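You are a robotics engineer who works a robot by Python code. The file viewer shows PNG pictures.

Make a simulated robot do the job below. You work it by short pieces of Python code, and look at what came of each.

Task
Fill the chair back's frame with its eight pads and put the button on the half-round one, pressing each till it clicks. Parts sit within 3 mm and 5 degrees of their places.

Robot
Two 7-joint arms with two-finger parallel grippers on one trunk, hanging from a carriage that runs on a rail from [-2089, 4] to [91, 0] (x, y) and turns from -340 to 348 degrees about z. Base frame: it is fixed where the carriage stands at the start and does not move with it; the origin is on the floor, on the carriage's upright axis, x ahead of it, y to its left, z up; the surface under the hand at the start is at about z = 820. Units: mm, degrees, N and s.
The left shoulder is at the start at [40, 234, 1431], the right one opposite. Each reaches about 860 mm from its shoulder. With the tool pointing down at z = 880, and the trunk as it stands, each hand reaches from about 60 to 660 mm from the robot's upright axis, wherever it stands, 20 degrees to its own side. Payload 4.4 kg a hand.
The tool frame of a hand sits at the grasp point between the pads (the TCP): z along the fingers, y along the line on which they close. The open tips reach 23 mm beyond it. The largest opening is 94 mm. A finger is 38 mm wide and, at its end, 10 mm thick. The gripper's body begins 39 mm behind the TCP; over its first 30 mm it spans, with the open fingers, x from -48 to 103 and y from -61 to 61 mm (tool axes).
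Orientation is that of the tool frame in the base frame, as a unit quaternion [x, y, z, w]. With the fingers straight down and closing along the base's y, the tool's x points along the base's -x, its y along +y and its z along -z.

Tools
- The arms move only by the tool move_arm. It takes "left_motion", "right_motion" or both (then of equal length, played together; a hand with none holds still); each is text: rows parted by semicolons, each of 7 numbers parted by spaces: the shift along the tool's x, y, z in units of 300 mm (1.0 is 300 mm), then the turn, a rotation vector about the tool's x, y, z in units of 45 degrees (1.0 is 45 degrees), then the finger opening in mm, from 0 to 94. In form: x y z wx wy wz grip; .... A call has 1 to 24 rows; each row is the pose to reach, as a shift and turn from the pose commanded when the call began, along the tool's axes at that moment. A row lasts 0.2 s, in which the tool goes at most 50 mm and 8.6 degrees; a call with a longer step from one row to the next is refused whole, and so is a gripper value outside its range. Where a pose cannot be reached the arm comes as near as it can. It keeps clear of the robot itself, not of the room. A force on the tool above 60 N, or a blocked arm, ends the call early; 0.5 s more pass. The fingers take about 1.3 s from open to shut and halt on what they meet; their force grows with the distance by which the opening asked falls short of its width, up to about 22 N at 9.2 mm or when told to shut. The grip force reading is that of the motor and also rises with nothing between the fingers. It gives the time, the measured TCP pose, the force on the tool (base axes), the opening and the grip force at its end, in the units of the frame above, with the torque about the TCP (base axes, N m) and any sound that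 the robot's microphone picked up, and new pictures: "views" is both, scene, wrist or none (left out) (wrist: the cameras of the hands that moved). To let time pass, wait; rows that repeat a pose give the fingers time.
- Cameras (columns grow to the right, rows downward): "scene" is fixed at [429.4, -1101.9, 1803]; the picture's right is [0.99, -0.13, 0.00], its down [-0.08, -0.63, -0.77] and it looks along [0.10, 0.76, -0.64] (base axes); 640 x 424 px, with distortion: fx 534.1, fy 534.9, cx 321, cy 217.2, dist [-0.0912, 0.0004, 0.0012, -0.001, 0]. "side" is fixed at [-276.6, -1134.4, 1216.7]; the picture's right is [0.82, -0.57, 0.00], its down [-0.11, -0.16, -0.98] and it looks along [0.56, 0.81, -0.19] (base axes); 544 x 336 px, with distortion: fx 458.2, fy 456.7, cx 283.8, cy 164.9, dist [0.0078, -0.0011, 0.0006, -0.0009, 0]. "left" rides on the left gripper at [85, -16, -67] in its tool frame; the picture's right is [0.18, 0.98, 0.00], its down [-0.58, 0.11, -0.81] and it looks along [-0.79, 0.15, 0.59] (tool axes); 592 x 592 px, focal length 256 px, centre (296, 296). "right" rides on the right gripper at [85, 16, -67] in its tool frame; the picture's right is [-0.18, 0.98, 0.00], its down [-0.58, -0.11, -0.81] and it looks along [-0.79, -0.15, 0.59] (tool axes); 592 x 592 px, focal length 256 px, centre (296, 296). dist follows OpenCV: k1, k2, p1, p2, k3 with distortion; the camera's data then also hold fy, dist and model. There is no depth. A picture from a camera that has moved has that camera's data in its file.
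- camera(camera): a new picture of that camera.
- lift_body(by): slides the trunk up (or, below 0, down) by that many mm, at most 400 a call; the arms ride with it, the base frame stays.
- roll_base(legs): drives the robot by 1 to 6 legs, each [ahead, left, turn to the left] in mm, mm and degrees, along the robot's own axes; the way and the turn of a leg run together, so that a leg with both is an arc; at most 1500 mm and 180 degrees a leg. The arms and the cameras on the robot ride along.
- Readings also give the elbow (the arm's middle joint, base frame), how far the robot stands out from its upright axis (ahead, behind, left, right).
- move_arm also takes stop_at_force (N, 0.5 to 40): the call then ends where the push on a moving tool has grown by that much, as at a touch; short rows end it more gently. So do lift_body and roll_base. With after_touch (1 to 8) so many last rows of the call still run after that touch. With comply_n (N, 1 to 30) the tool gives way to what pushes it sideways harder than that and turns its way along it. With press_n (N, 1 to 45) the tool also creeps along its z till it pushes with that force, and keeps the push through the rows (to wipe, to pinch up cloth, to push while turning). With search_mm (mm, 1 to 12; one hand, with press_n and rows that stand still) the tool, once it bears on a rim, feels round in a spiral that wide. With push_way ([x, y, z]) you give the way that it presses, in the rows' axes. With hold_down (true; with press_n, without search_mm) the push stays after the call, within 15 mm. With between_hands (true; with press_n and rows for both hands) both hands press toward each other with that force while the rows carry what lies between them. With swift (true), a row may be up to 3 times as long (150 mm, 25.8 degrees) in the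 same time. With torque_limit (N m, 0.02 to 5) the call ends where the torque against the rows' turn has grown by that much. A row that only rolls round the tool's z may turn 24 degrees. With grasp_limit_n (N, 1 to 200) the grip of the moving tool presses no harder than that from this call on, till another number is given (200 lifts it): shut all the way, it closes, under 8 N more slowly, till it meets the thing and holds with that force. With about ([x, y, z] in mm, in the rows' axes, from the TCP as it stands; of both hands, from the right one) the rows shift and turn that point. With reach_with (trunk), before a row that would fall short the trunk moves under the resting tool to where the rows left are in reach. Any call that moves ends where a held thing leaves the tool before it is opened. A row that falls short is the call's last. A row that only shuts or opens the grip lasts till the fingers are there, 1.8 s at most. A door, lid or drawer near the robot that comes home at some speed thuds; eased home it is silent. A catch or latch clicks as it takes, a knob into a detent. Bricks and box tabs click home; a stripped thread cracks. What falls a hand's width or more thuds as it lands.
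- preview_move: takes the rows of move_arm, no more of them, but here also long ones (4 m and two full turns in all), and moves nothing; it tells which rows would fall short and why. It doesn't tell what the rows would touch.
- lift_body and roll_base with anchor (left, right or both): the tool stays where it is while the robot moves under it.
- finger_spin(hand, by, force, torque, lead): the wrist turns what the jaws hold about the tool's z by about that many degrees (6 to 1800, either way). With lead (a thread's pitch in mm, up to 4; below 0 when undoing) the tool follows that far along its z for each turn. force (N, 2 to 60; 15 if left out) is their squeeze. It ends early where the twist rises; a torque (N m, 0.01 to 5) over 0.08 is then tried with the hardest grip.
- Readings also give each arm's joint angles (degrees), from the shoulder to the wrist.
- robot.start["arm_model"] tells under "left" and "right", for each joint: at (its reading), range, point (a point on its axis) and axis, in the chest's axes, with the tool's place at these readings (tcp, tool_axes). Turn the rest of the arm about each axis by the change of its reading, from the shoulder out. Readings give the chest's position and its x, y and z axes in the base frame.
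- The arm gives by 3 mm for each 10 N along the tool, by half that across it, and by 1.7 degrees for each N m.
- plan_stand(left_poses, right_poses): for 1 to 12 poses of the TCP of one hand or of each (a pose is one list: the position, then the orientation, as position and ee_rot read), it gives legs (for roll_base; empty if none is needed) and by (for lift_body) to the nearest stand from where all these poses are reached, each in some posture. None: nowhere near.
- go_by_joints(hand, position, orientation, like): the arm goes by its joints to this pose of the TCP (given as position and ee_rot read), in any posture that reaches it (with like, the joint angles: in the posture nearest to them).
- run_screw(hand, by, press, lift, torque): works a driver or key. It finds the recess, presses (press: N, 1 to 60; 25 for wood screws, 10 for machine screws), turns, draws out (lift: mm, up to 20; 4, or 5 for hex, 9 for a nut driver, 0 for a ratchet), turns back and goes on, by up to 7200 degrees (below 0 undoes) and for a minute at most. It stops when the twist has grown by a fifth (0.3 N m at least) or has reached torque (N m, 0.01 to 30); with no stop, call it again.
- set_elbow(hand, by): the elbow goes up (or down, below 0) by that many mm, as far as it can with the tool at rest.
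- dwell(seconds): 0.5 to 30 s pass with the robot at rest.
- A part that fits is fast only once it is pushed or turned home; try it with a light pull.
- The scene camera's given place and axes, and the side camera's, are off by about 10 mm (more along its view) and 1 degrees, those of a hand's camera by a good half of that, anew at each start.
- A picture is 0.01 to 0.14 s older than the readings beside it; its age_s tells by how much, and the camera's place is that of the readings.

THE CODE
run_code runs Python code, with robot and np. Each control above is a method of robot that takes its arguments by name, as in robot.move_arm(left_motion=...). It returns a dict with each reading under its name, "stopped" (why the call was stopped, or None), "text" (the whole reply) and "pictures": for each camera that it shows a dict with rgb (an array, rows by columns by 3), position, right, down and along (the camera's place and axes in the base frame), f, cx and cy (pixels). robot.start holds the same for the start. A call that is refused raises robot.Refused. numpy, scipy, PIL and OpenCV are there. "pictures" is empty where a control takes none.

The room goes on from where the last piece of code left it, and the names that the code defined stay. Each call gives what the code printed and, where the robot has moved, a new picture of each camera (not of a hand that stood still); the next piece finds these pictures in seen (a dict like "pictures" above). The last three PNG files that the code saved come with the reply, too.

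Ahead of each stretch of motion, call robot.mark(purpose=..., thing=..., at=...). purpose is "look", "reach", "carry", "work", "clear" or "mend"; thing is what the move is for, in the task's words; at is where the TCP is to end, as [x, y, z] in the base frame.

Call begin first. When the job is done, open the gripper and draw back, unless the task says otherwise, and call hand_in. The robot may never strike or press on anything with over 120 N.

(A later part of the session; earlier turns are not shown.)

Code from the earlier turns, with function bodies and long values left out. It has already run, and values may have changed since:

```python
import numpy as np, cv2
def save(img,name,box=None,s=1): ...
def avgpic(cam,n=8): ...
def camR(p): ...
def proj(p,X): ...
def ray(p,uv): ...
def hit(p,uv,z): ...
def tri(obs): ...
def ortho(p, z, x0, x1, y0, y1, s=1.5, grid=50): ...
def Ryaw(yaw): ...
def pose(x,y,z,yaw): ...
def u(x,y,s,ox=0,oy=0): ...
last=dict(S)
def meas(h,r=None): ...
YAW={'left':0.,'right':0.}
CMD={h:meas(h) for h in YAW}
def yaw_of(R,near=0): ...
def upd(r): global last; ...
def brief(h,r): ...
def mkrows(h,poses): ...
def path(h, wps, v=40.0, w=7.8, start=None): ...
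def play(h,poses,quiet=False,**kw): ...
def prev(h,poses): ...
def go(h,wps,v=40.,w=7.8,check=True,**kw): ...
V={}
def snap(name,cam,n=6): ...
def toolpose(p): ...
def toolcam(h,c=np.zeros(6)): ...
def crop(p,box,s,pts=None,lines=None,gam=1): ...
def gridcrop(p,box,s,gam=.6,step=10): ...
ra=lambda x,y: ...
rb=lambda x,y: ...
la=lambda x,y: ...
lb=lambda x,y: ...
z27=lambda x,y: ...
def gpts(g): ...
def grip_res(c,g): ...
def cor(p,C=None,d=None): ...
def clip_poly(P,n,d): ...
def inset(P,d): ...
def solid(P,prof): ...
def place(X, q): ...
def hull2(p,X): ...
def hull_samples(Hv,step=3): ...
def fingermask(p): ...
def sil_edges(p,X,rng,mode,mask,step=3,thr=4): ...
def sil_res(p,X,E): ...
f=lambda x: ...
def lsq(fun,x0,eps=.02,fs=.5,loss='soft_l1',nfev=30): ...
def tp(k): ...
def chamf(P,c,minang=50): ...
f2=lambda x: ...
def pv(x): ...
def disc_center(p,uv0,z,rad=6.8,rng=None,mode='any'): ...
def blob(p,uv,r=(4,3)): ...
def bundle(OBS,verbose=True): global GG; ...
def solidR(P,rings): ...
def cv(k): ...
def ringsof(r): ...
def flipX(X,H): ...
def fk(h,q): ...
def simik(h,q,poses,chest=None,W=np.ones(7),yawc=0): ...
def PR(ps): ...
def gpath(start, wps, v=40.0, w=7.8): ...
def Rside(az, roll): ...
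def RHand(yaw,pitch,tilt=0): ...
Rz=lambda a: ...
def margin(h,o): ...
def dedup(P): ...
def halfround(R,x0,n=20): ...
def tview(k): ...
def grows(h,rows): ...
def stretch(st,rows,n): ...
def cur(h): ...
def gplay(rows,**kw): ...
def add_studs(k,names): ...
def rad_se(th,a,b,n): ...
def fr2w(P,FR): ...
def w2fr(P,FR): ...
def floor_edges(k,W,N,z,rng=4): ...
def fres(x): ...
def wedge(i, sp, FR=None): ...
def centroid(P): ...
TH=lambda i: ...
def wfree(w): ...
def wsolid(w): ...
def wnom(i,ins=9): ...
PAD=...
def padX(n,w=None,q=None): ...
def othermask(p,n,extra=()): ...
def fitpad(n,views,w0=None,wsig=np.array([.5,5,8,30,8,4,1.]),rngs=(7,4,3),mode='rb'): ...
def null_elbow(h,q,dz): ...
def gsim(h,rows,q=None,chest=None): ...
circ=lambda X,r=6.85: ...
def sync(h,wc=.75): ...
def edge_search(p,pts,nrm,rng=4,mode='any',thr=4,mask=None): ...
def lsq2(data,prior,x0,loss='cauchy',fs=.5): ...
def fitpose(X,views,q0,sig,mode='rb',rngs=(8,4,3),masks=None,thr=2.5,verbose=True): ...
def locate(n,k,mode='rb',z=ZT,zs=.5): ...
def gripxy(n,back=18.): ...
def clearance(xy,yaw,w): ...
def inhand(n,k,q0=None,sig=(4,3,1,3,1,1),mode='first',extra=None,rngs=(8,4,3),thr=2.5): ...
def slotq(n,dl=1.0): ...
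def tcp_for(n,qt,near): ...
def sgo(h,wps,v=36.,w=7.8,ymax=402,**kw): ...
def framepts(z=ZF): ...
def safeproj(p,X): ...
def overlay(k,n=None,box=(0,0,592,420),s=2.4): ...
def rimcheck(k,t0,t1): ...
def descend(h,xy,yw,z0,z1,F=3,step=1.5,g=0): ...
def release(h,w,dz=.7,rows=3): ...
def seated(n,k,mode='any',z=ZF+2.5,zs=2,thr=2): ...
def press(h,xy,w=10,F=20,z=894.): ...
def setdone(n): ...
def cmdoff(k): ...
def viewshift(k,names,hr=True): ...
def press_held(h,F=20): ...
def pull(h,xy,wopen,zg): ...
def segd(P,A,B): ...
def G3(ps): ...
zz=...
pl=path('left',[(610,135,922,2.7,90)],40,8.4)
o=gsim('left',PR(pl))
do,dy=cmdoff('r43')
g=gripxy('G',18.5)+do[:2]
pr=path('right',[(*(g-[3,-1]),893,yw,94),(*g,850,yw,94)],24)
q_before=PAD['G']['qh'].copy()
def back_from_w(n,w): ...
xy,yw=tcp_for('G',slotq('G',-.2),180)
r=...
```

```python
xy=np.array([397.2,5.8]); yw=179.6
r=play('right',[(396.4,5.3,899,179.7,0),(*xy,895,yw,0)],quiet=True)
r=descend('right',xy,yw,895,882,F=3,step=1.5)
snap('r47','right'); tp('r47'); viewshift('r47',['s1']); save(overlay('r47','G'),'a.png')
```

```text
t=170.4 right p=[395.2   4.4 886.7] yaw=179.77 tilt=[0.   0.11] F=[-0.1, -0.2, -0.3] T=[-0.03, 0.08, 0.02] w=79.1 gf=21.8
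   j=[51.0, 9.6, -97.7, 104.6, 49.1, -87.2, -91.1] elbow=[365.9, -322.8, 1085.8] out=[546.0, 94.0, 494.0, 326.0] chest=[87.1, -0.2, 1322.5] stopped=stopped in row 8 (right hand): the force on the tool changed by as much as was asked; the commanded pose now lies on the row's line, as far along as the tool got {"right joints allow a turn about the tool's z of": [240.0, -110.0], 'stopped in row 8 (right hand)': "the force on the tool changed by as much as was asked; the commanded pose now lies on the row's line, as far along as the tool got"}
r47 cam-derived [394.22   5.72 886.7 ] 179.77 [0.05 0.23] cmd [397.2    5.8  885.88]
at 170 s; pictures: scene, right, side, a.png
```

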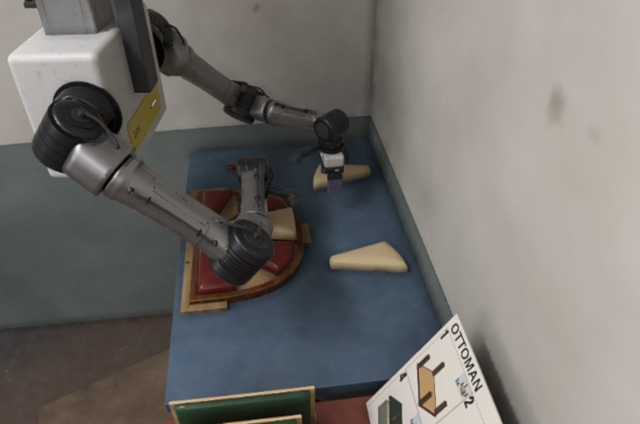

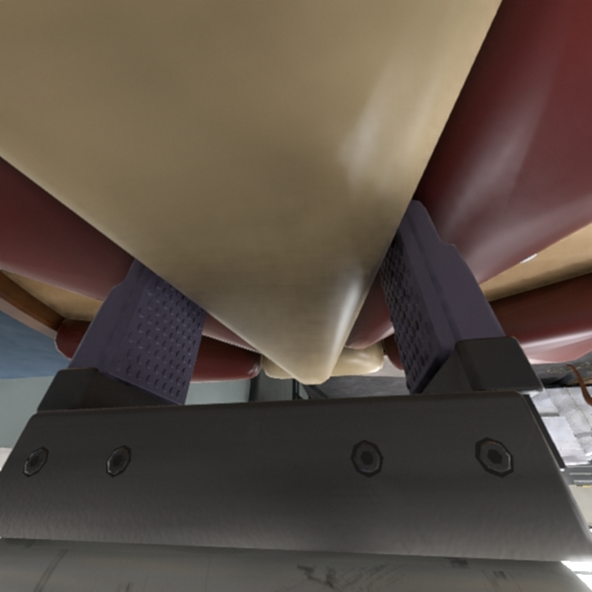

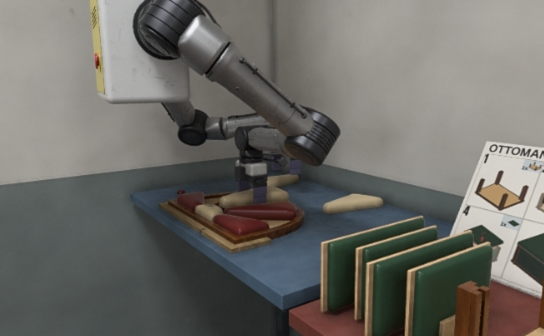

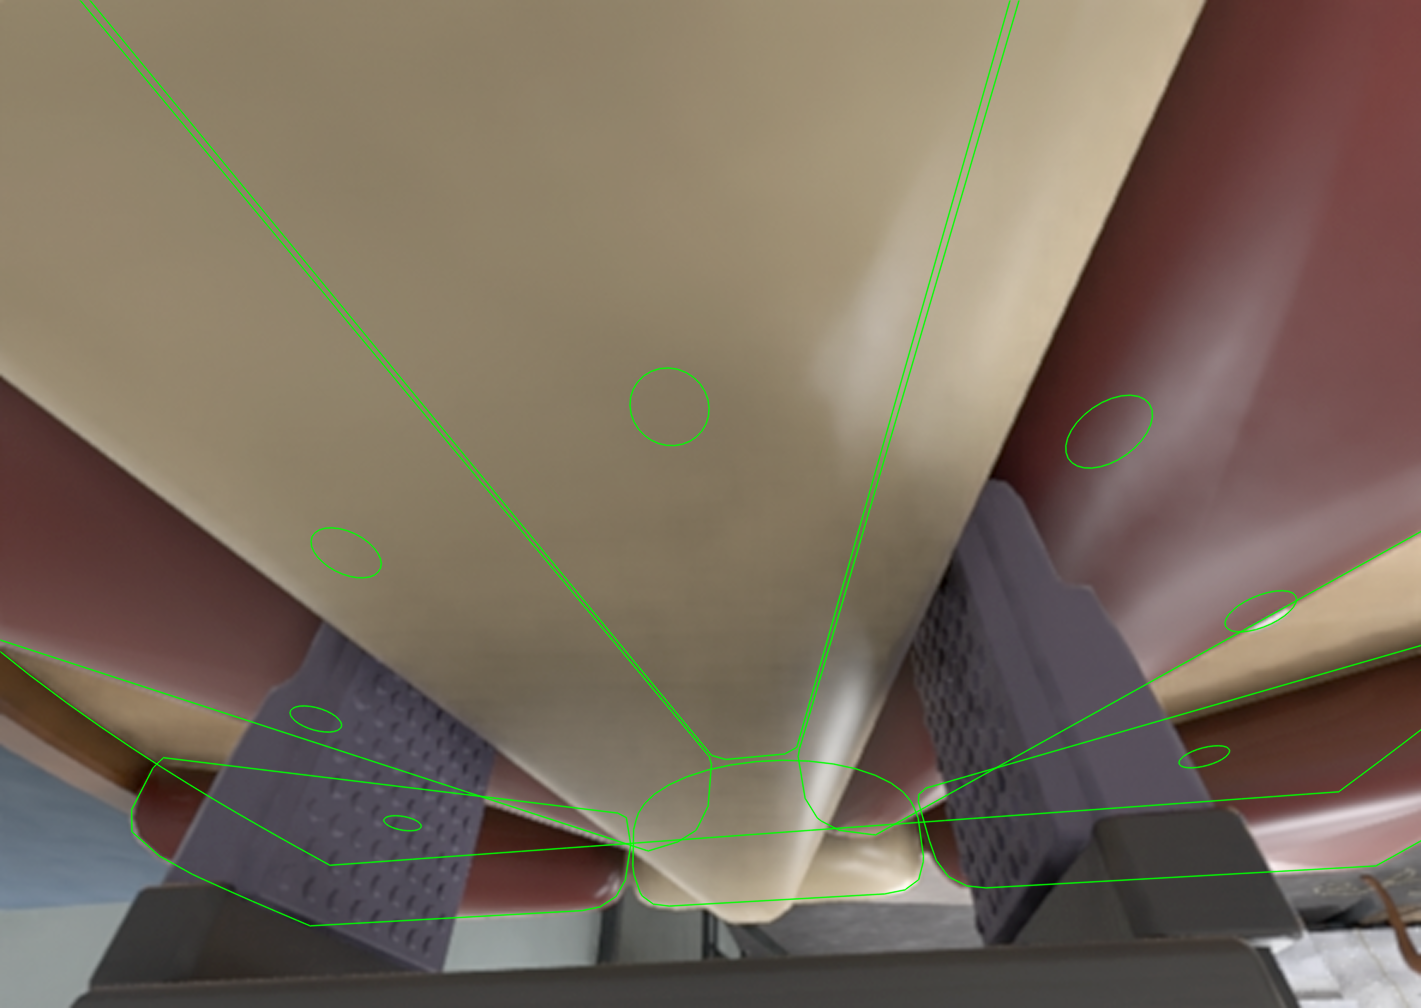

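```python
r=release('right',84,dz=1.5,rows=4); print(r.get('heard'))
robot.mark(purpose='work',thing='middle cream pad',at=[414.5,4.3,889])
r=go('right',[(*(xy+[4,0]),899,yw,84)],v=10)
snap('r48','right'); tp('r48'); save(seated('G','r48'),'a.png')
```

```text
None
t=172.2 right p=[399.3   4.2 898.7] yaw=179.77 tilt=[0.   0.11] F=[1.1, 0.3, 0.0] T=[-0.02, -0.01, 0.03] w=83.9 gf=0.0
   j=[52.0, 9.7, -96.8, 105.7, 50.4, -88.3, -90.9] elbow=[370.1, -321.5, 1089.1] out=[546.0, 94.0, 494.0, 327.0] chest=[87.1, -0.2, 1322.6] stopped=None {"right joints allow a turn about the tool's z of": [240.0, -110.0]}
r48 cam-derived [399.04   4.14 901.45] 179.74 [0.14 0.21] cmd [401.2   5.8 899. ]
fit [416.18   3.88 837.22  -0.07  -0.     0.15] n [271] med 0.05
   off slot (along, across, z, yaw): [ 1.07 -0.18] 4.6 0.07
at 172 s; pictures: scene, right, side, a.png
```

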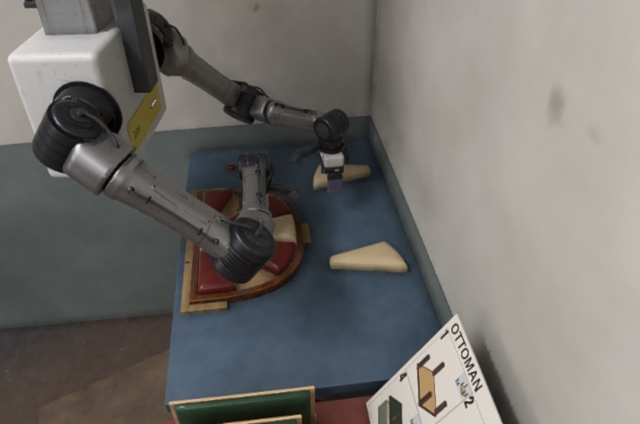

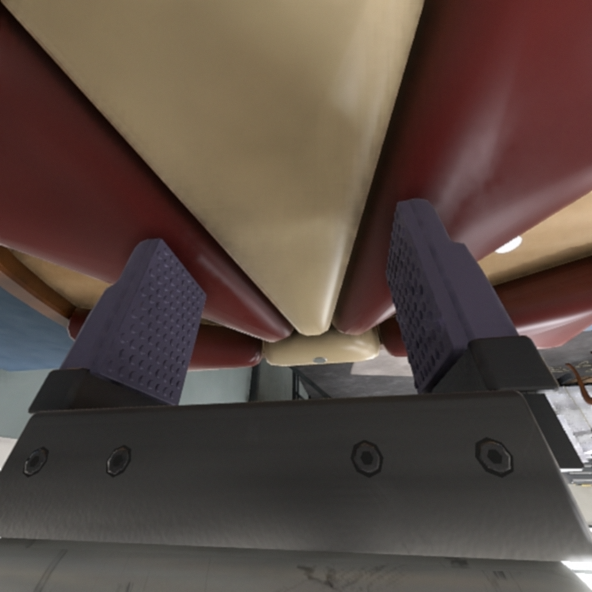

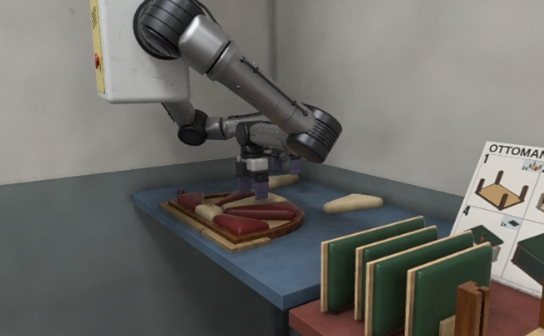

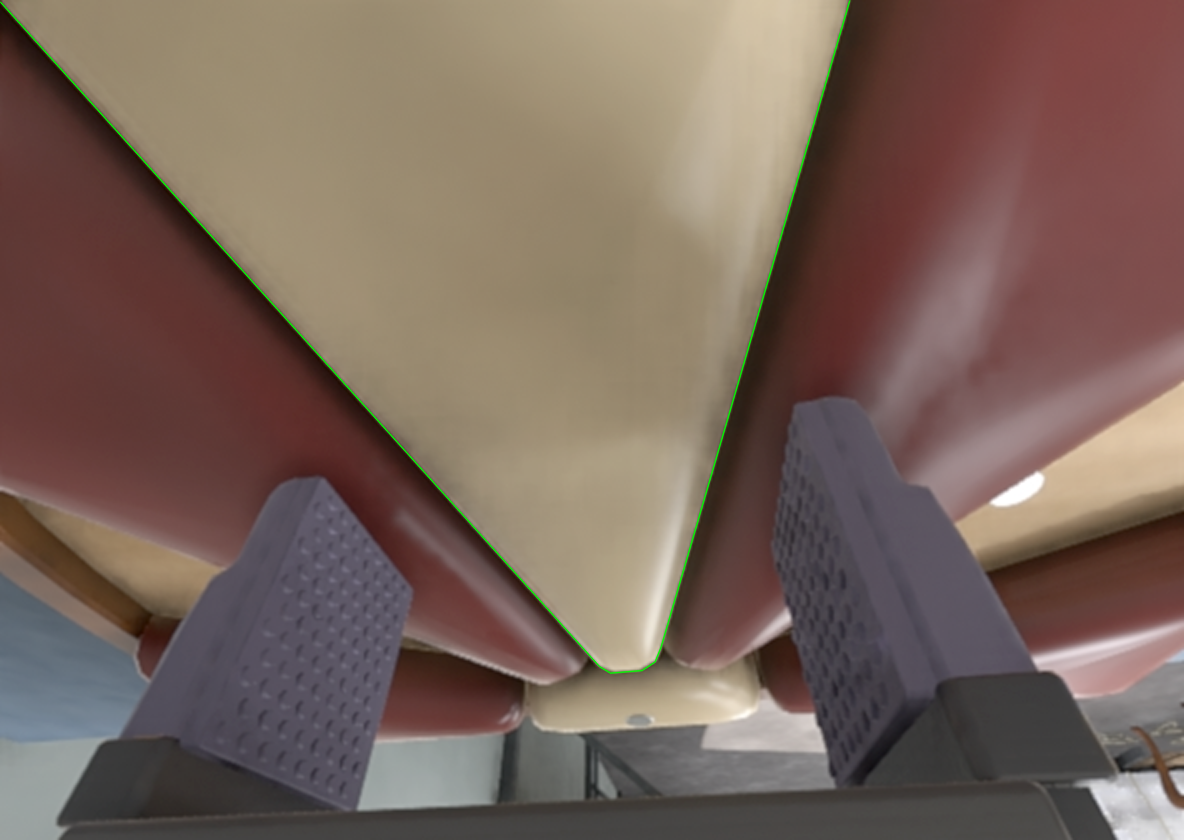

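```python
r=press('right',(416.5,5.6))
if r.get('heard'):
    setdone('G'); p_=CMD['right'][0]; CMD['right']=(p_-[0,0,.3*last['right_wrist_force'][2]],CMD['right'][1])
    robot.mark(purpose='reach',thing='cream pad, left',at=[660,-120,850])
    r=sgo('right',[(424,0,912,172,60),(615,-120,935,.7,89)],v=40,w=8.4)
    if r:
        snap('r49','right'); tp('r49'); snap('sc49','scene'); snap('sd49','side'); locate('E','r49','rb',z=820.5)
        save(np.vstack([crop(V['sc49'],(170,180,330,310),7,gam=.75),crop(V['sd49'],(155,180,315,255),7,gam=.75)]),'a.png')
```

```text
t=176.0 right p=[414.5   3.2 888.8] yaw=179.77 tilt=[0.34 0.11] F=[-3.9, -3.2, 18.4] T=[-0.11, -0.1, -0.06] w=10.2 gf=0.1
   j=[52.1, 9.2, -96.9, 102.1, 50.3, -86.4, -93.2] elbow=[372.6, -318.1, 1088.0] out=[546.0, 94.0, 494.0, 322.0] chest=[87.2, -0.6, 1322.6] stopped=None {'left_mean force': [0.11, -0.07, -0.02], 'right_mean force': [-3.06, -2.25, 14.95], "right joints allow a turn about the tool's z of": [240.0, -100.0], 'heard': 'snap'}
right 23 end [  42.    6.  -50.   77.   35. -101.   36.  346. -301. 1058.    0.    0.] margin [108.  29.  52.  40. 112.  14.  82.] elbow y -340.0 -301.0 min z 1056.0 err 0.1
t=180.9 right p=[ 613.7 -120.4  934.9] yaw=1.26 tilt=[-0.12  0.57] F=[-0.3, 1.1, -0.5] T=[-0.01, -0.06, 0.01] w=89.7 gf=0.0
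   j=[41.6, 6.4, -49.4, 77.5, 35.2, -101.3, 35.7] elbow=[343.6, -302.2, 1053.7] out=[594.0, 94.0, 494.0, 332.0] chest=[87.1, -0.1, 1322.6] stopped=None {"right joints allow a turn about the tool's z of": [150.0, -220.0]}
r49 cam-derived [ 614.56 -119.74  934.46] 1.19 [-0.13  0.59] cmd [ 615. -120.  935.]
fit [ 679.24 -121.71  820.83    0.7    -0.01   -0.02] n [212] med 0.23
at 181 s; pictures: scene, right, side, a.png
```

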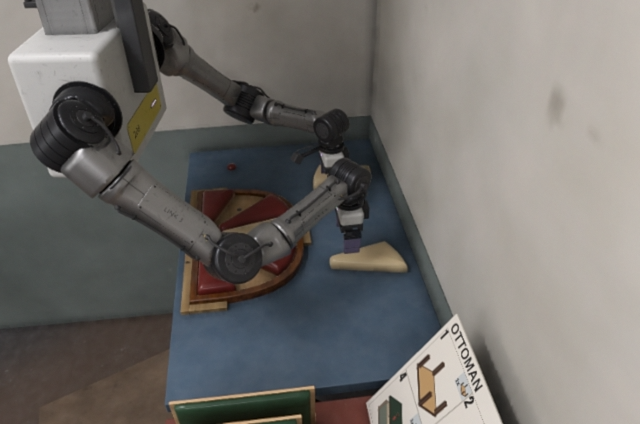

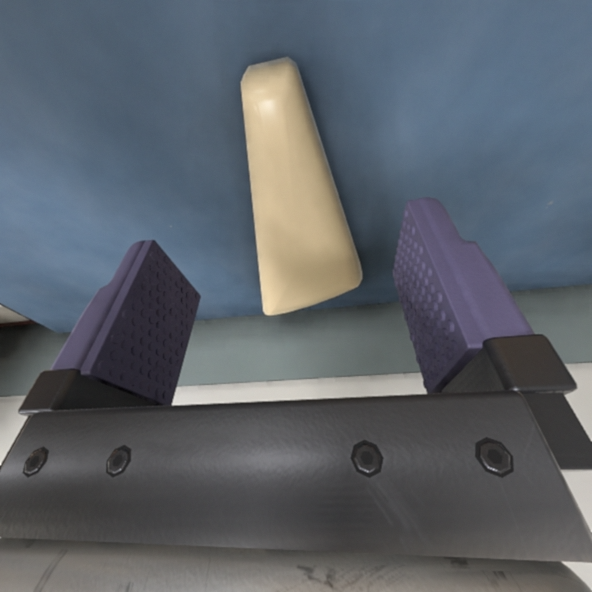

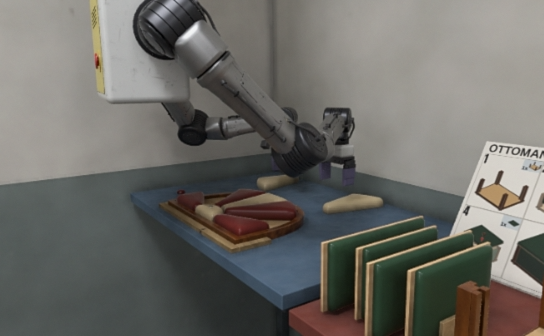

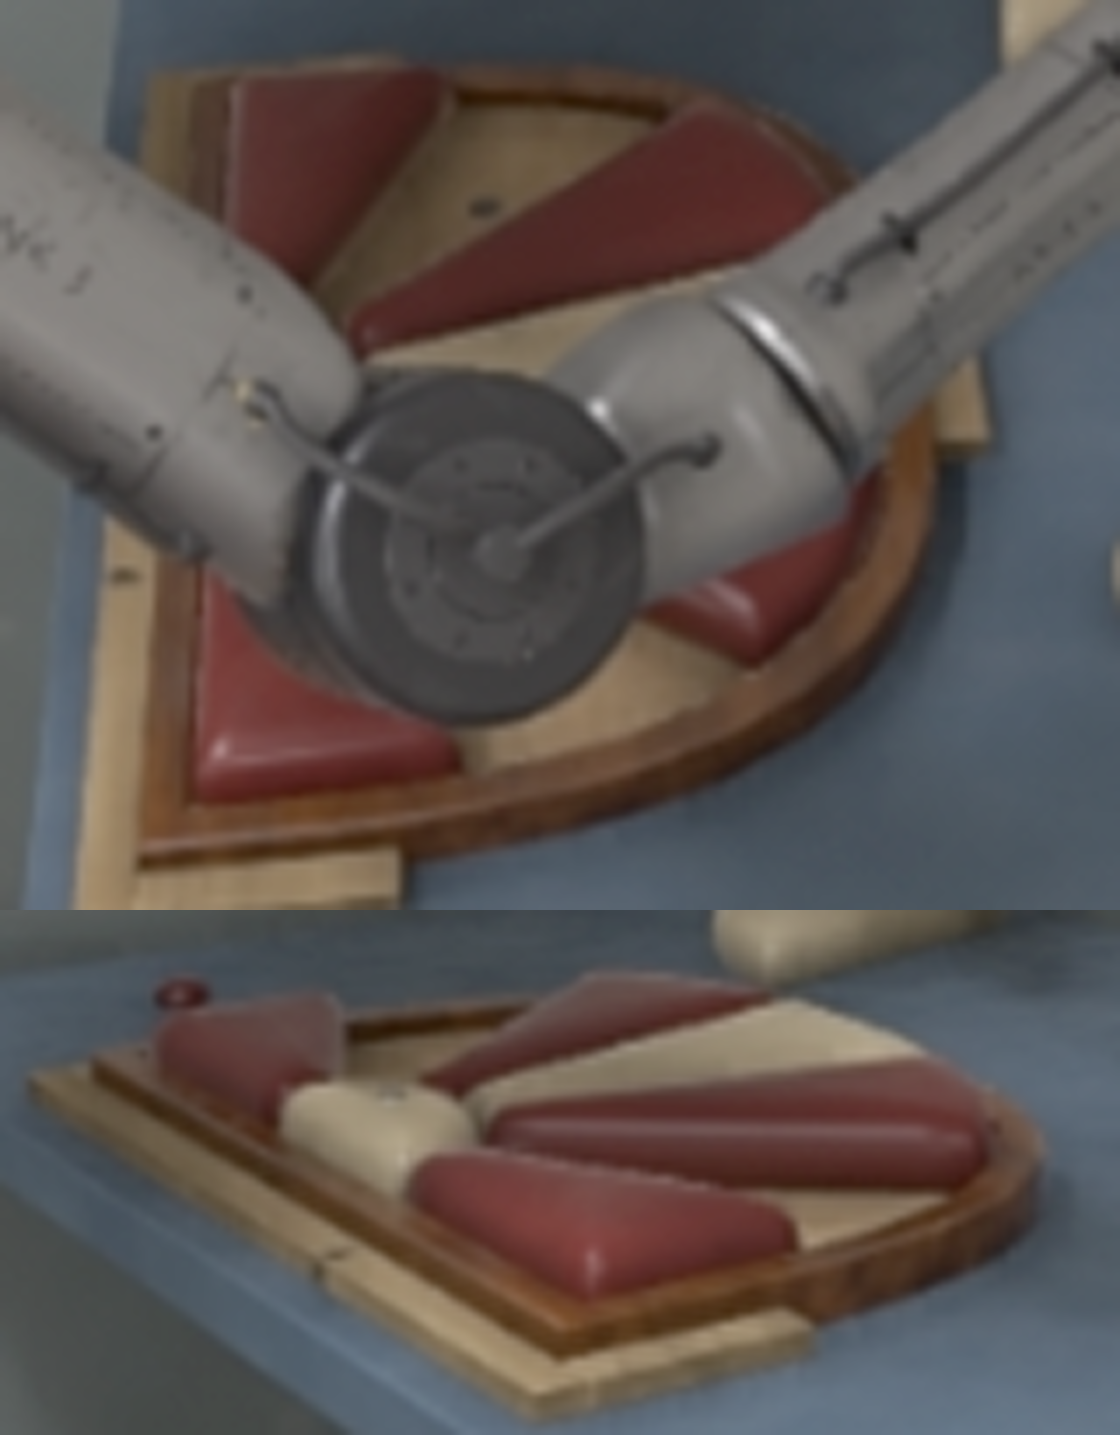

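```python
do,dy=cmdoff('r49'); g=gripxy('E',18.5)+do[:2]; yw=PAD['E']['q'][2]+dy; print(do,g,yw)
r=sgo('right',[(*(g-[3,0]),890,yw,89),(*g,849.5,yw,89)],v=26)
snap('r50','right'); tp('r50'); inhand('E','r50',[18.5,-PAD['E']['yax'],-28.5,0,0,0],(4,3,1,3,.3,.1),mode='rb')
qh=PAD['E']['qh']
if r and not r['stopped'] and abs(qh[1]+PAD['E']['yax'])<2 and -31<qh[2]<-25:
    r=play('right',[(*g,849.5,yw,0)])
    snap('r51','right'); save(inhand('E','r51',sig=(4,3,.3,3,.3,.1),mode='rb'),'b.png'); print('back by width',back_from_w('E',last['right_grip_width']))
    xy,yw=tcp_for('E',slotq('E',0),51); print(xy,yw)
    if 70<last['right_grip_width']<76:
        robot.mark(purpose='carry',thing='cream pad, left',at=[*xy,887])
        r=sgo('right',[(g[0]-8,g[1]+2,908,2,0),(450,-30,922,25,0),(xy[0]+12,xy[1]-18,916,47,0),(*xy,902,yw,0)],v=36,w=7)
        if r:
            snap('r52','right'); tp('r52'); save(overlay('r52','E'),'a.png')
```

```text
[ 0.44 -0.26  0.54] [ 661.15 -119.2 ] 0.2119400105478383
right 6 end [  46.   -2.  -51.   48.   33.  -83.   27.  369. -251. 1075.    0.    0.] margin [109.  21.  96.  46. 129.  15. 137.] elbow y -295.0 -251.0 min z 1061.0 err 0.0
t=182.5 right p=[ 660.4 -121.4  847.4] yaw=0.80 tilt=[-0.12  0.46] F=[1.0, -1.2, -0.4] T=[-0.01, 0.02, -0.02] w=89.7 gf=0.1
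   j=[45.1, -1.7, -50.3, 48.6, 32.8, -83.3, 26.2] elbow=[368.3, -254.7, 1072.1] out=[639.0, 94.0, 494.0, 302.0] chest=[87.0, -0.2, 1322.6] stopped=None {"right joints allow a turn about the tool's z of": [160.0, -210.0]}
r50 cam-derived [ 658.52 -119.64  847.33] 0.73 [0.02 0.41] cmd [ 661.15 -119.2   849.5 ]
fit [ 17.94  -3.22 -27.8   -0.04  -0.15  -0.13] n [301] med 0.15
t=183.9 right p=[ 660.5 -121.2  847.5] yaw=0.80 tilt=[-0.    0.46] F=[0.7, -0.2, -0.6] T=[0.0, 0.0, 0.01] w=73.8 gf=22.1
   j=[45.1, -1.7, -50.4, 48.7, 32.7, -83.3, 26.3] elbow=[368.3, -254.7, 1072.1] out=[639.0, 94.0, 494.0, 302.0] chest=[87.1, -0.2, 1322.6] stopped=None {'left_mean force': [0.11, -0.16, -0.12], 'right_mean force': [0.1, 0.14, 0.19], "right joints allow a turn about the tool's z of": [160.0, -210.0]}
fit [ 17.63  -3.59 -27.92  -0.05  -0.13  -0.19] n [245] med 0.12
back by width 17.58184412179915
[328.96 119.91] 51.335207161646565
right 15 end [  26.   -7.  -83.   99.   26. -107.   29.  261. -192.  993.    0.    0.] margin [ 92.  16.  64.  38. 130.   4. 137.] elbow y -301.0 -192.0 min z 992.0 err 0.0
t=187.4 right p=[325.6 117.4 901.5] yaw=51.59 tilt=[0.05 0.15] F=[0.6, -0.4, -1.4] T=[-0.03, 0.01, -0.01] w=73.8 gf=22.3
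   j=[31.0, -6.0, -87.5, 99.7, 31.8, -104.5, 34.4] elbow=[286.2, -200.6, 1005.1] out=[546.0, 94.0, 494.0, 297.0] chest=[87.0, -0.2, 1322.8] stopped=None {"right joints allow a turn about the tool's z of": [60.0, -240.0]}
r52 cam-derived [324.3  118.36 903.1 ] 51.62 [0.07 0.23] cmd [328.96 119.91 902.  ]
at 187 s; pictures: scene, right, side, b.png, a.png
```

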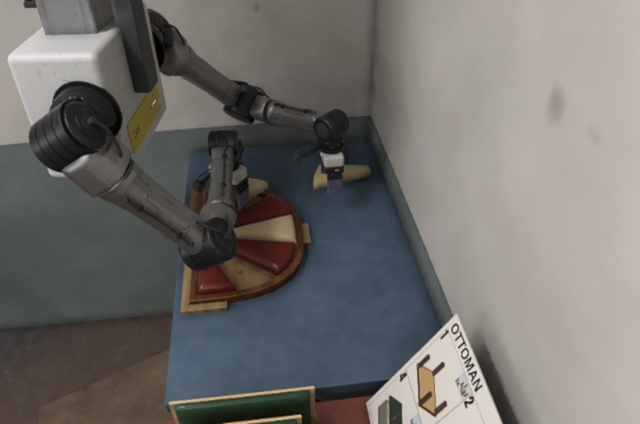

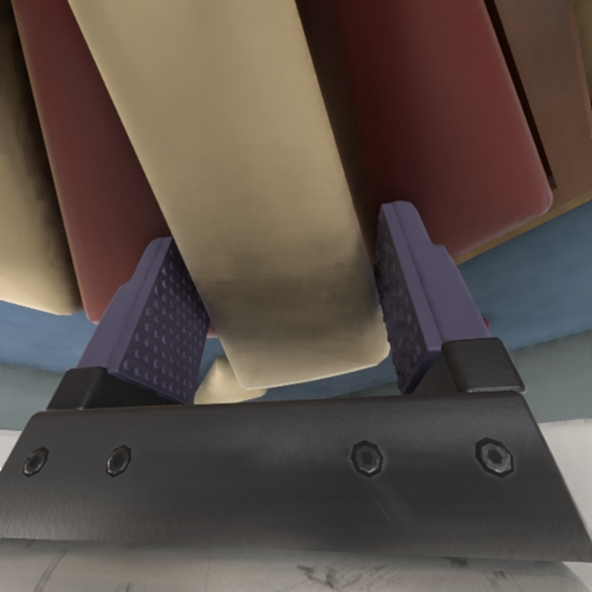

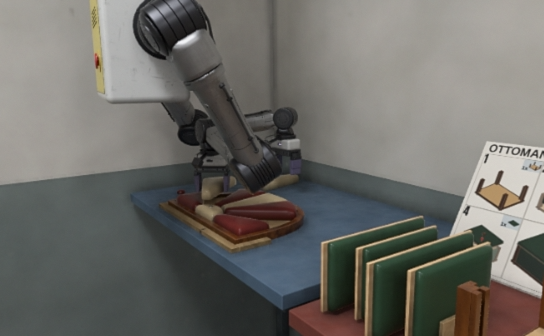

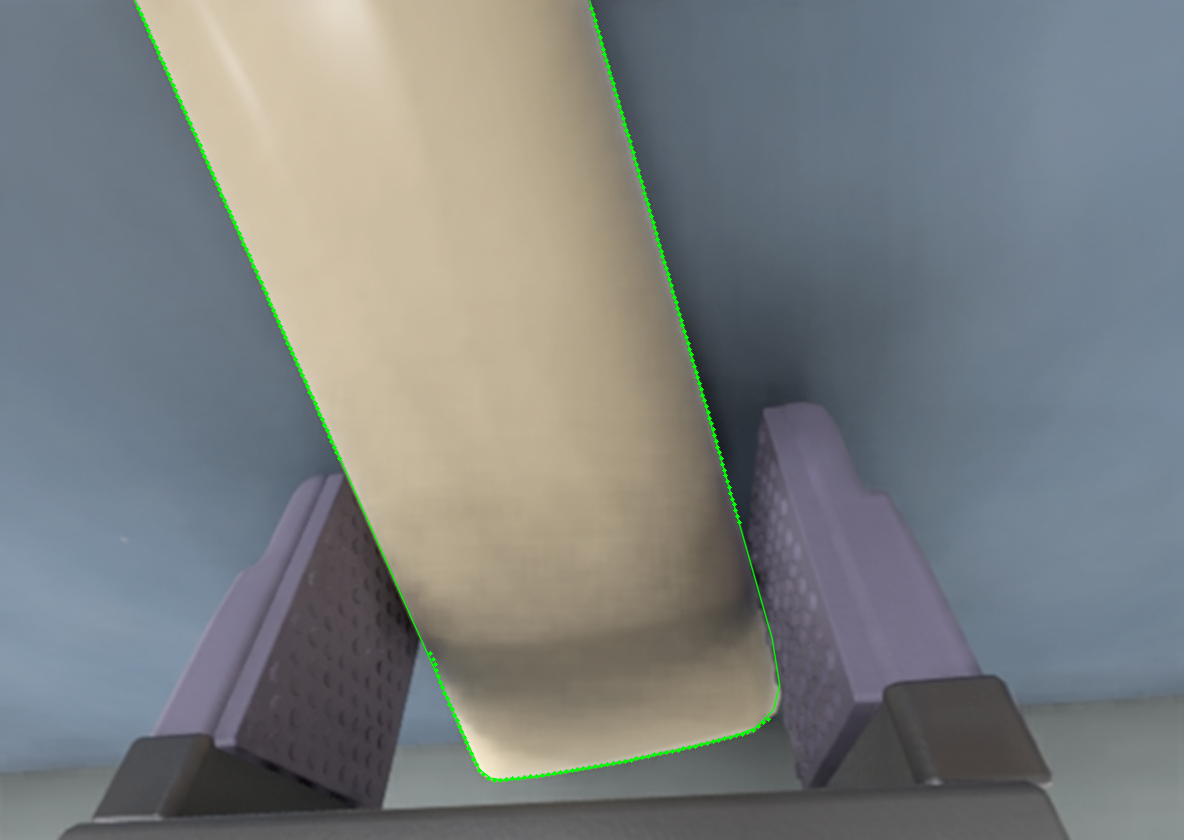

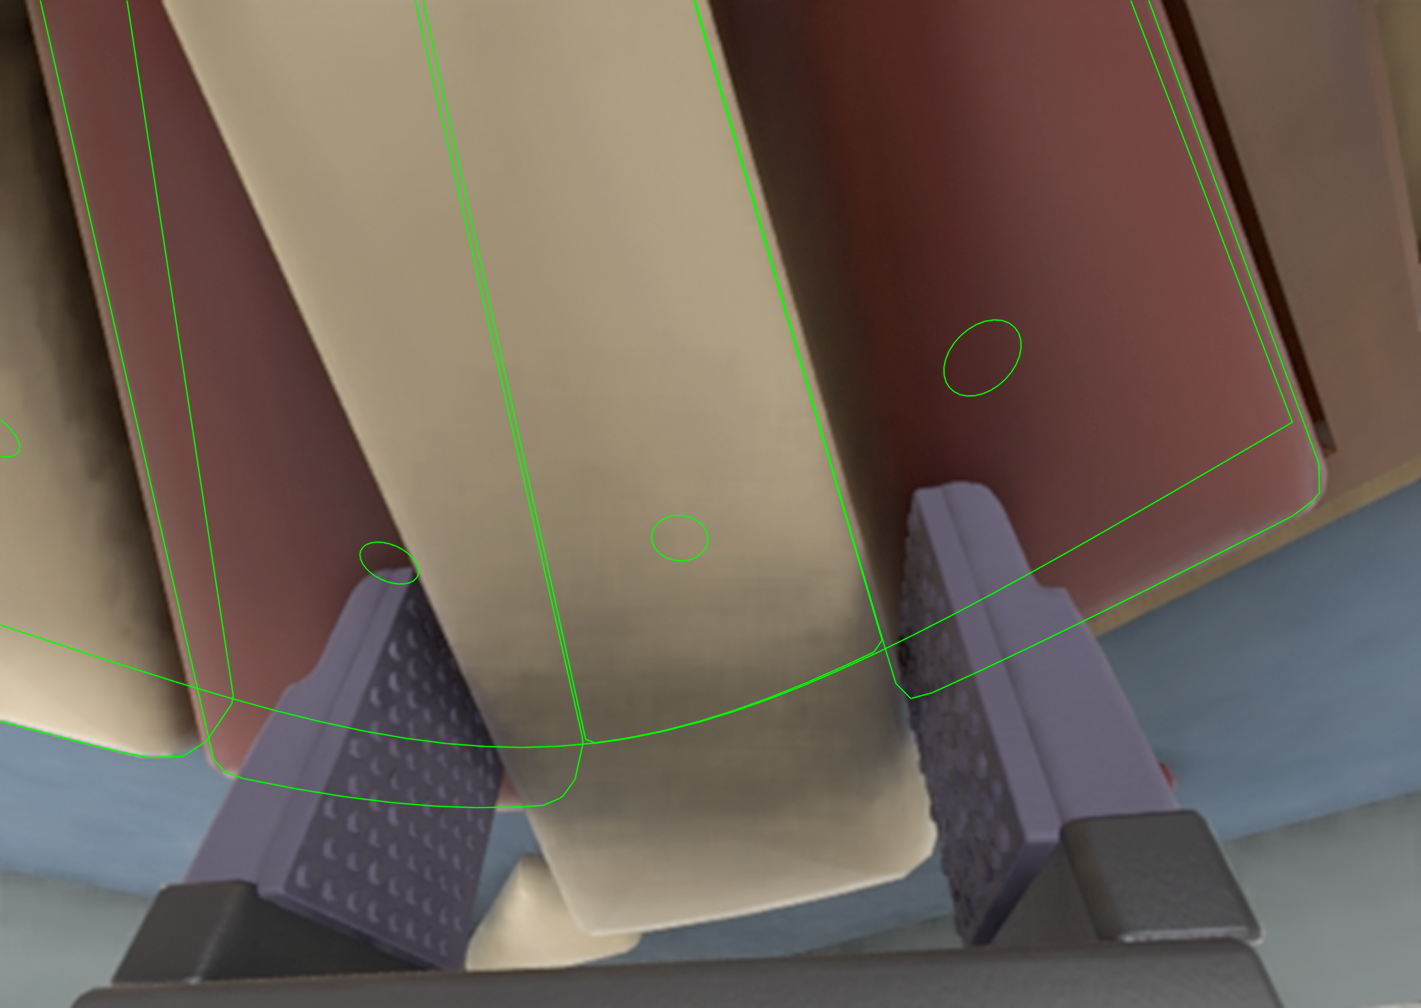

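```python
xy=np.array([332.8,121.6]); yw=51.05
r=play('right',[(331.3,121,899,51.15,0),(*xy,894,yw,0)],quiet=True)
r=descend('right',xy,yw,894,880,F=3,step=1.6)
snap('r53','right'); tp('r53'); save(overlay('r53','E'),'a.png')
```

```text
t=189.9 right p=[331.5 120.  886. ] yaw=51.59 tilt=[0.   0.26] F=[-0.8, 0.2, -0.2] T=[0.03, 0.05, 0.02] w=73.8 gf=22.1
   j=[30.7, -6.0, -87.7, 96.8, 31.2, -101.9, 33.2] elbow=[285.8, -201.0, 1008.1] out=[546.0, 94.0, 494.0, 297.0] chest=[87.1, -0.2, 1322.8] stopped=stopped in row 6 (right hand): the force on the tool changed by as much as was asked; the commanded pose now lies on the row's line, as far along as the tool got {"right joints allow a turn about the tool's z of": [60.0, -240.0], 'stopped in row 6 (right hand)': "the force on the tool changed by as much as was asked; the commanded pose now lies on the row's line, as far along as the tool got"}
r53 cam-derived [329.35 120.78 886.98] 51.47 [-0.01  0.3 ] cmd [332.8  121.6  885.91]
at 190 s; pictures: scene, right, side, a.png
```

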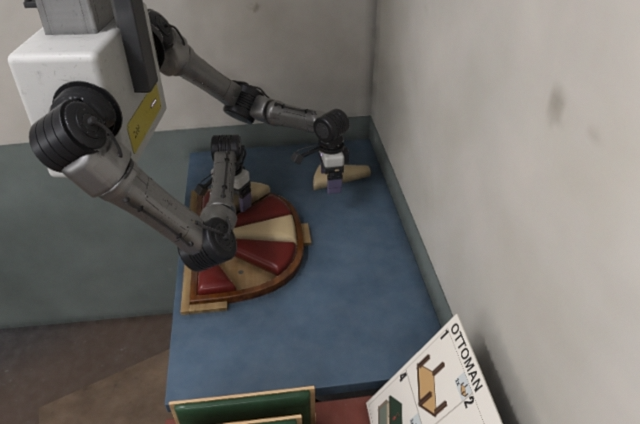

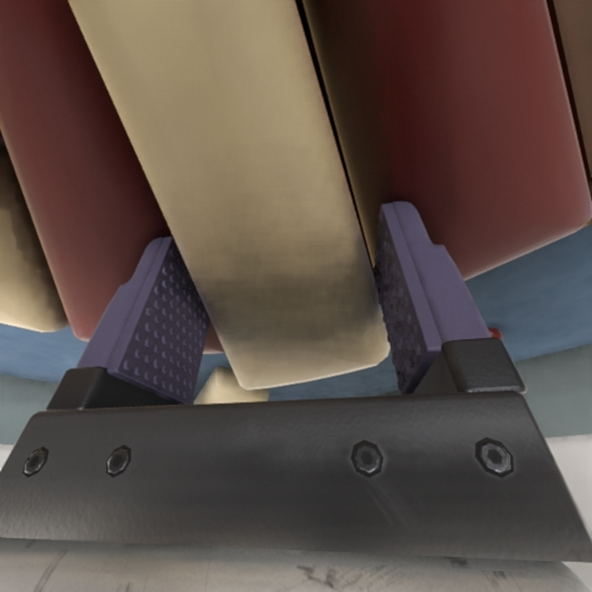

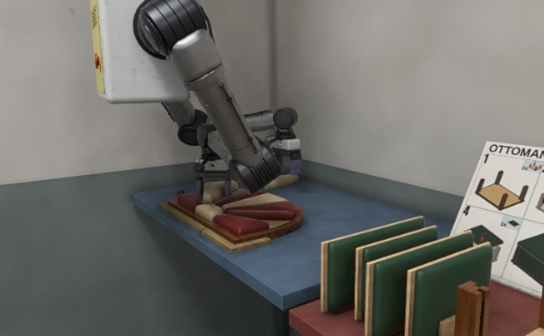

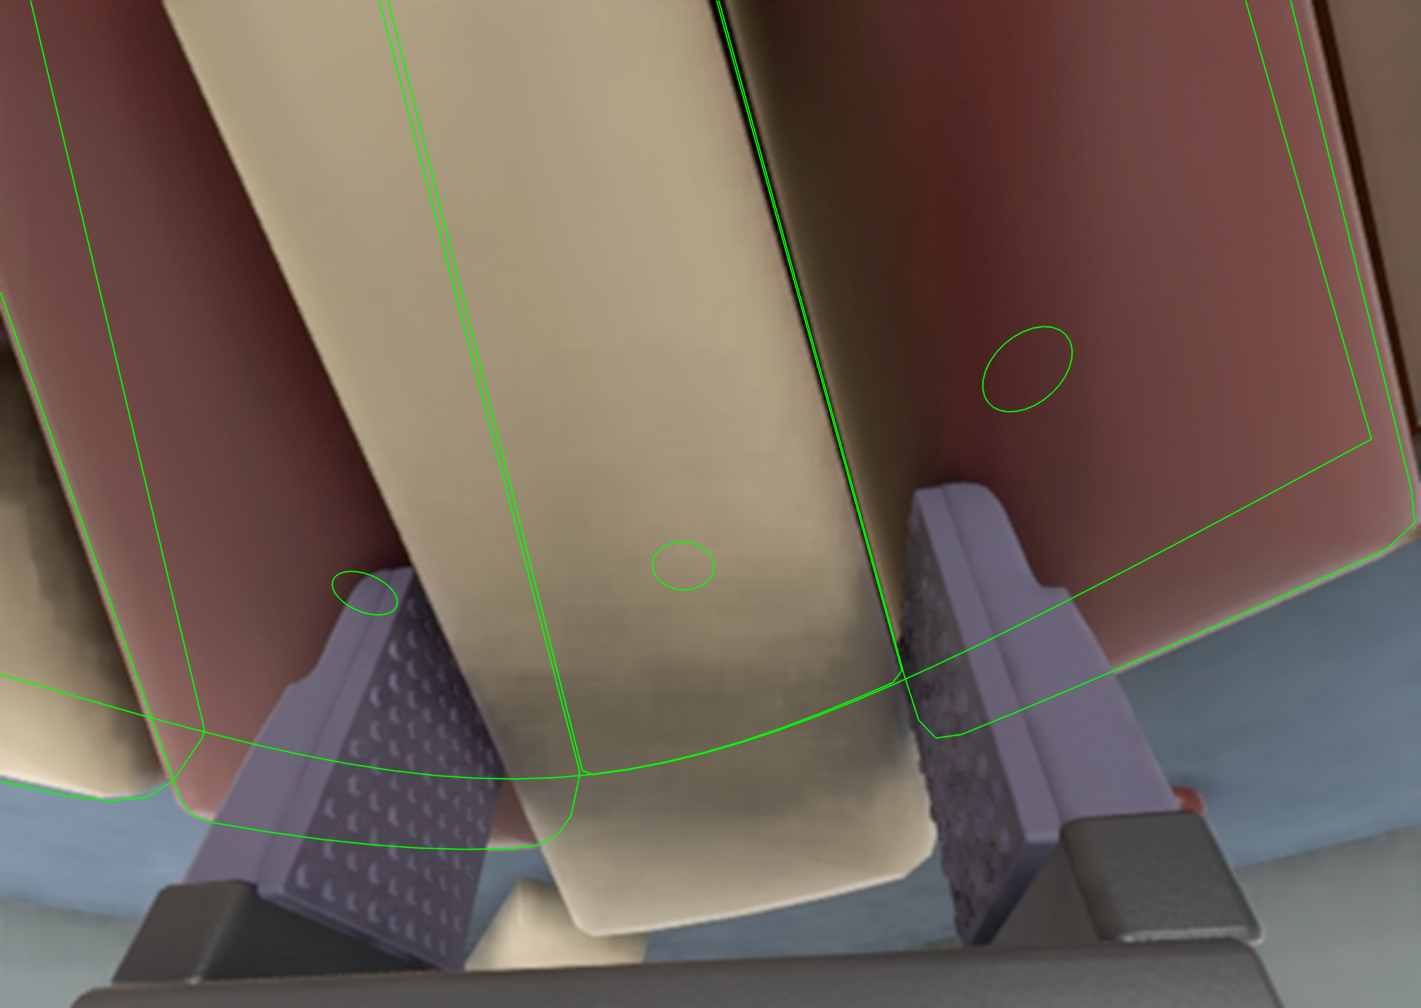

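```python
xy=xy+[-1,-.6]; z=CMD['right'][0][2]
r=play('right',[(*xy,z+1,yw,0)]+[(*xy,z+1.5,yw,79)]*4,quiet=True); print(r.get('heard'))
robot.mark(purpose='work',thing='cream pad, left',at=[342,131,889])
r=go('right',[(*(xy+[2.5,3]),899,yw,79)],v=10)
snap('r54','right'); tp('r54'); save(seated('E','r54'),'a.png')
```

```text
None
t=192.3 right p=[331.7 122.8 900.2] yaw=51.59 tilt=[0.   0.26] F=[-0.8, -0.3, 1.0] T=[0.03, -0.03, -0.01] w=78.3 gf=0.1
   j=[31.1, -6.6, -87.0, 98.0, 31.8, -103.8, 33.6] elbow=[290.3, -195.2, 1007.6] out=[546.0, 94.0, 494.0, 298.0] chest=[87.1, -0.2, 1322.8] stopped=None {"right joints allow a turn about the tool's z of": [50.0, -240.0]}
r54 cam-derived [331.55 122.01 900.8 ] 51.63 [0.04 0.25] cmd [334.3 124.  899. ]
fit [342.91 129.73 835.85  51.31  -0.4    0.65] n [255] med 0.06
   off slot (along, across, z, yaw): [-1.64 -1.18] 3.3 0.02
at 192 s; pictures: scene, right, side, a.png
```

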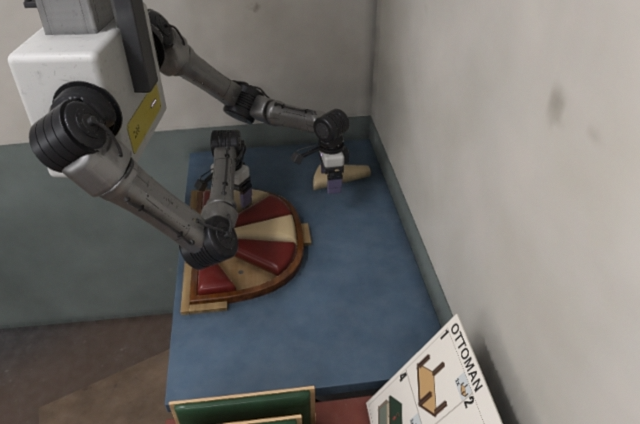

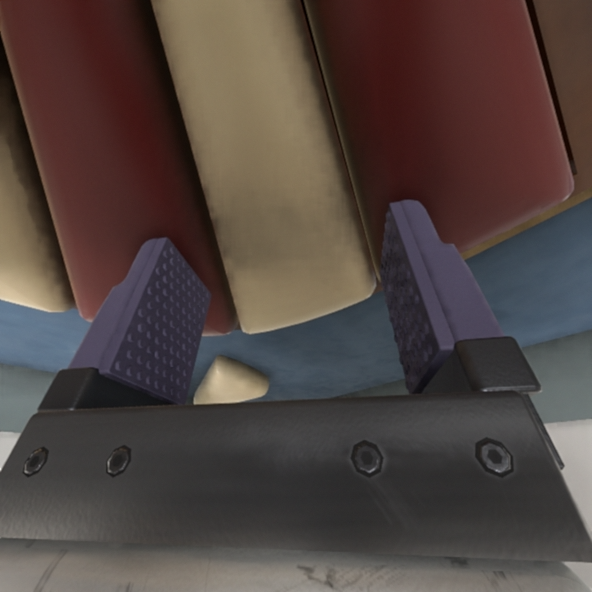

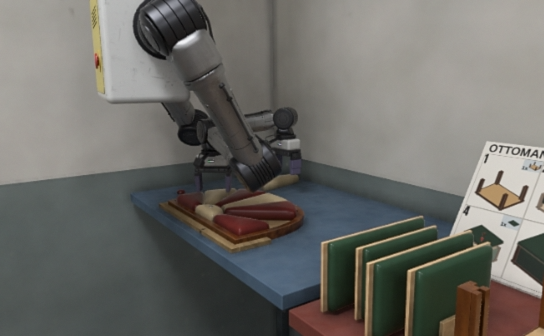

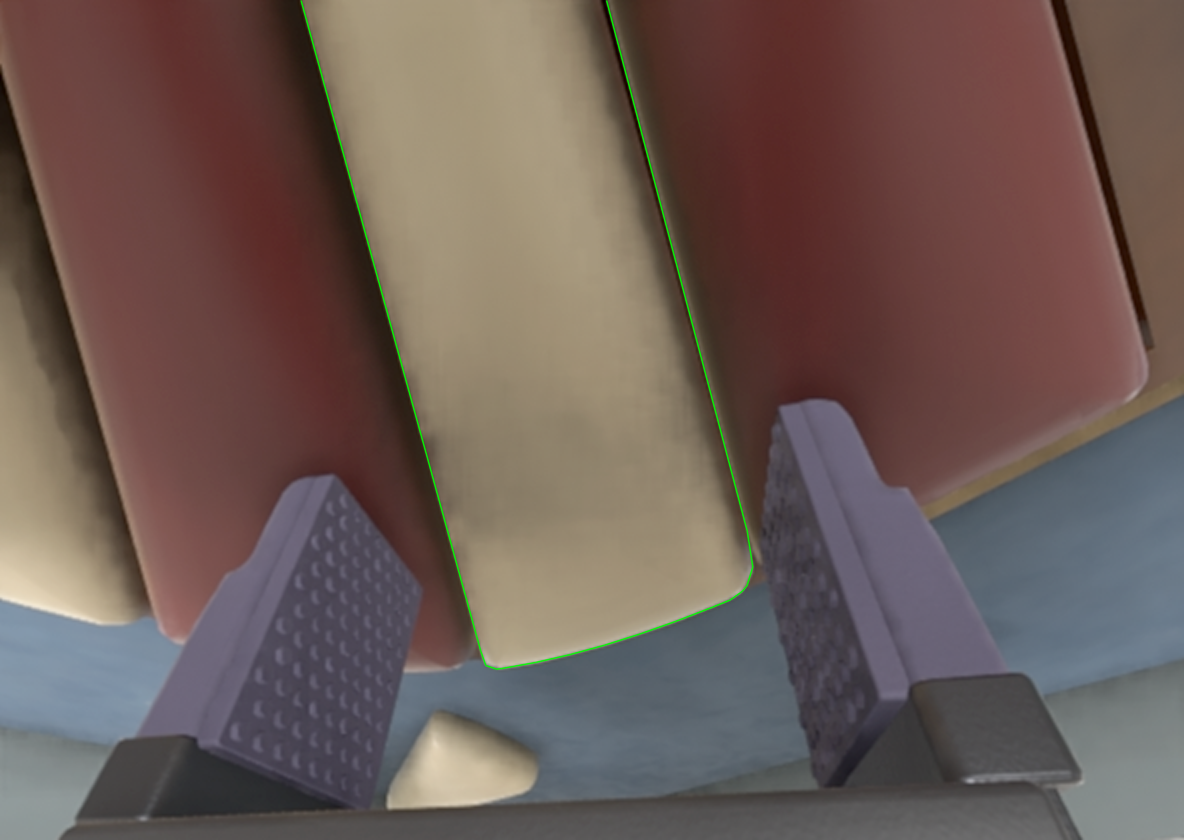

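```python
r=press('right',(345.3,132))
if r.get('heard'):
    setdone('E'); p_=CMD['right'][0]; CMD['right']=(p_-[0,0,.3*last['right_wrist_force'][2]],CMD['right'][1])
    robot.mark(purpose='clear',thing='cream pad, left',at=[540,-330,935])
    r=sgo('right',[(350,120,912,53,40),(540,-330,935,92,94)],v=42,w=8)
    if r:
        robot.mark(purpose='reach',thing='cream pad, right',at=[668,265,849])
        r=robot.lift_body(by=100,anchor='left'); upd(r); brief('left',r); brief('right',r)
        snap('r55','right'); snap('l55','left'); print(sync('left',.6),sync('right',.6)); YAW['left']=yaw_of(CMD['left'][1],0)
        locate('B','l55','rb',z=820.5); g=gripxy('B',18.5)
        for dz in(0,-15,-30):
            q=null_elbow('left',last['left_joint angles'],dz)
            gsim('left',PR(path('left',[(630,250,915,2.5,89),(*g,885,2.5,89),(*g,849,2.5,89),(g[0]-8,g[1]-4,910,0,0),(540,80,922,-50,0),(329,-111,905,-231,0)],36,8.3)),q)
```

```text
t=196.0 right p=[342.  131.  888.5] yaw=51.59 tilt=[0.16 0.46] F=[-3.2, -5.1, 20.8] T=[0.0, -0.07, -0.02] w=10.0 gf=0.1
   j=[31.3, -7.9, -86.9, 93.9, 31.4, -101.1, 31.9] elbow=[290.0, -192.2, 1010.9] out=[546.0, 94.0, 494.0, 299.0] chest=[87.2, -0.6, 1322.9] stopped=None {'left_mean force': [-0.02, 0.03, -0.03], 'right_mean force': [-2.37, -3.31, 14.24], "right joints allow a turn about the tool's z of": [40.0, -230.0], 'heard': 'snap'}
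right 15 end [  53.   44.  -74.   96.   63.  -82.  -52.  277. -516. 1156.    0.    0.] margin [ 98.  15.  61.  32. 101.  10. 120.] elbow y -516.0 -192.0 min z 1013.0 err 0.0
t=199.4 right p=[ 540.3 -329.7  931.3] yaw=92.59 tilt=[-0.25  0.4 ] F=[0.0, -0.8, -0.1] T=[-0.02, -0.01, 0.01] w=91.7 gf=0.0
   j=[53.0, 44.3, -74.4, 95.6, 63.6, -81.4, -52.8] elbow=[274.5, -517.1, 1154.1] out=[567.0, 94.0, 494.0, 553.0] chest=[87.1, -0.3, 1322.4] stopped=None {"right joints allow a turn about the tool's z of": [290.0, -120.0]}
t=201.5 left p=[609.2 134.6 921. ] yaw=2.75 tilt=[-0.23 -0.12] F=[0.6, 1.0, 0.8] T=[-0.07, 0.02, 0.0] w=89.7 gf=0.1
   j=[26.5, 27.6, -44.0, 83.3, 37.8, -86.7, 46.6] elbow=[363.6, 345.0, 1129.1] out=[566.0, 94.0, 473.0, 552.0] chest=[87.0, 0.1, 1423.5] stopped=None {}
t=201.5 right p=[ 541.6 -331.3 1031.2] yaw=92.43 tilt=[-0.17  0.32] F=[-0.4, -1.1, -0.3] T=[-0.02, 0.0, 0.0] w=91.7 gf=0.0
   j=[52.8, 44.2, -74.4, 95.4, 63.3, -81.3, -52.7] elbow=[276.5, -513.9, 1253.9] out=[566.0, 94.0, 473.0, 552.0] chest=[87.0, 0.1, 1423.5] stopped=None {}
[609.42 135.15 920.68] [ 540.76 -330.03 1031.02]
fit [648.58 262.09 820.12 182.34   0.     0.  ] n [116] med 0.14
left 38 end [  51.    4. -113.   96.   46.  -74. -114.  446.  174. 1177.    0.    0.] margin [ 90.  27.  34.  44. 118.  29.  58.] elbow y 174.0 405.0 min z 1130.0 err 0.0
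left 38 end [  48.    5. -109.   96.   44.  -77. -117.  435.  183. 1164.    0.    0.] margin [ 87.  28.  38.  44. 120.  26.  55.] elbow y 183.0 390.0 min z 1114.0 err 0.0
left 38 end [  44.    6. -105.   96.   42.  -79. -120.  422.  191. 1150.    0.    0.] margin [ 84.  29.  42.  44. 122.  23.  52.] elbow y 191.0 370.0 min z 1099.0 err 0.0
at 202 s; pictures: scene, right, side
```

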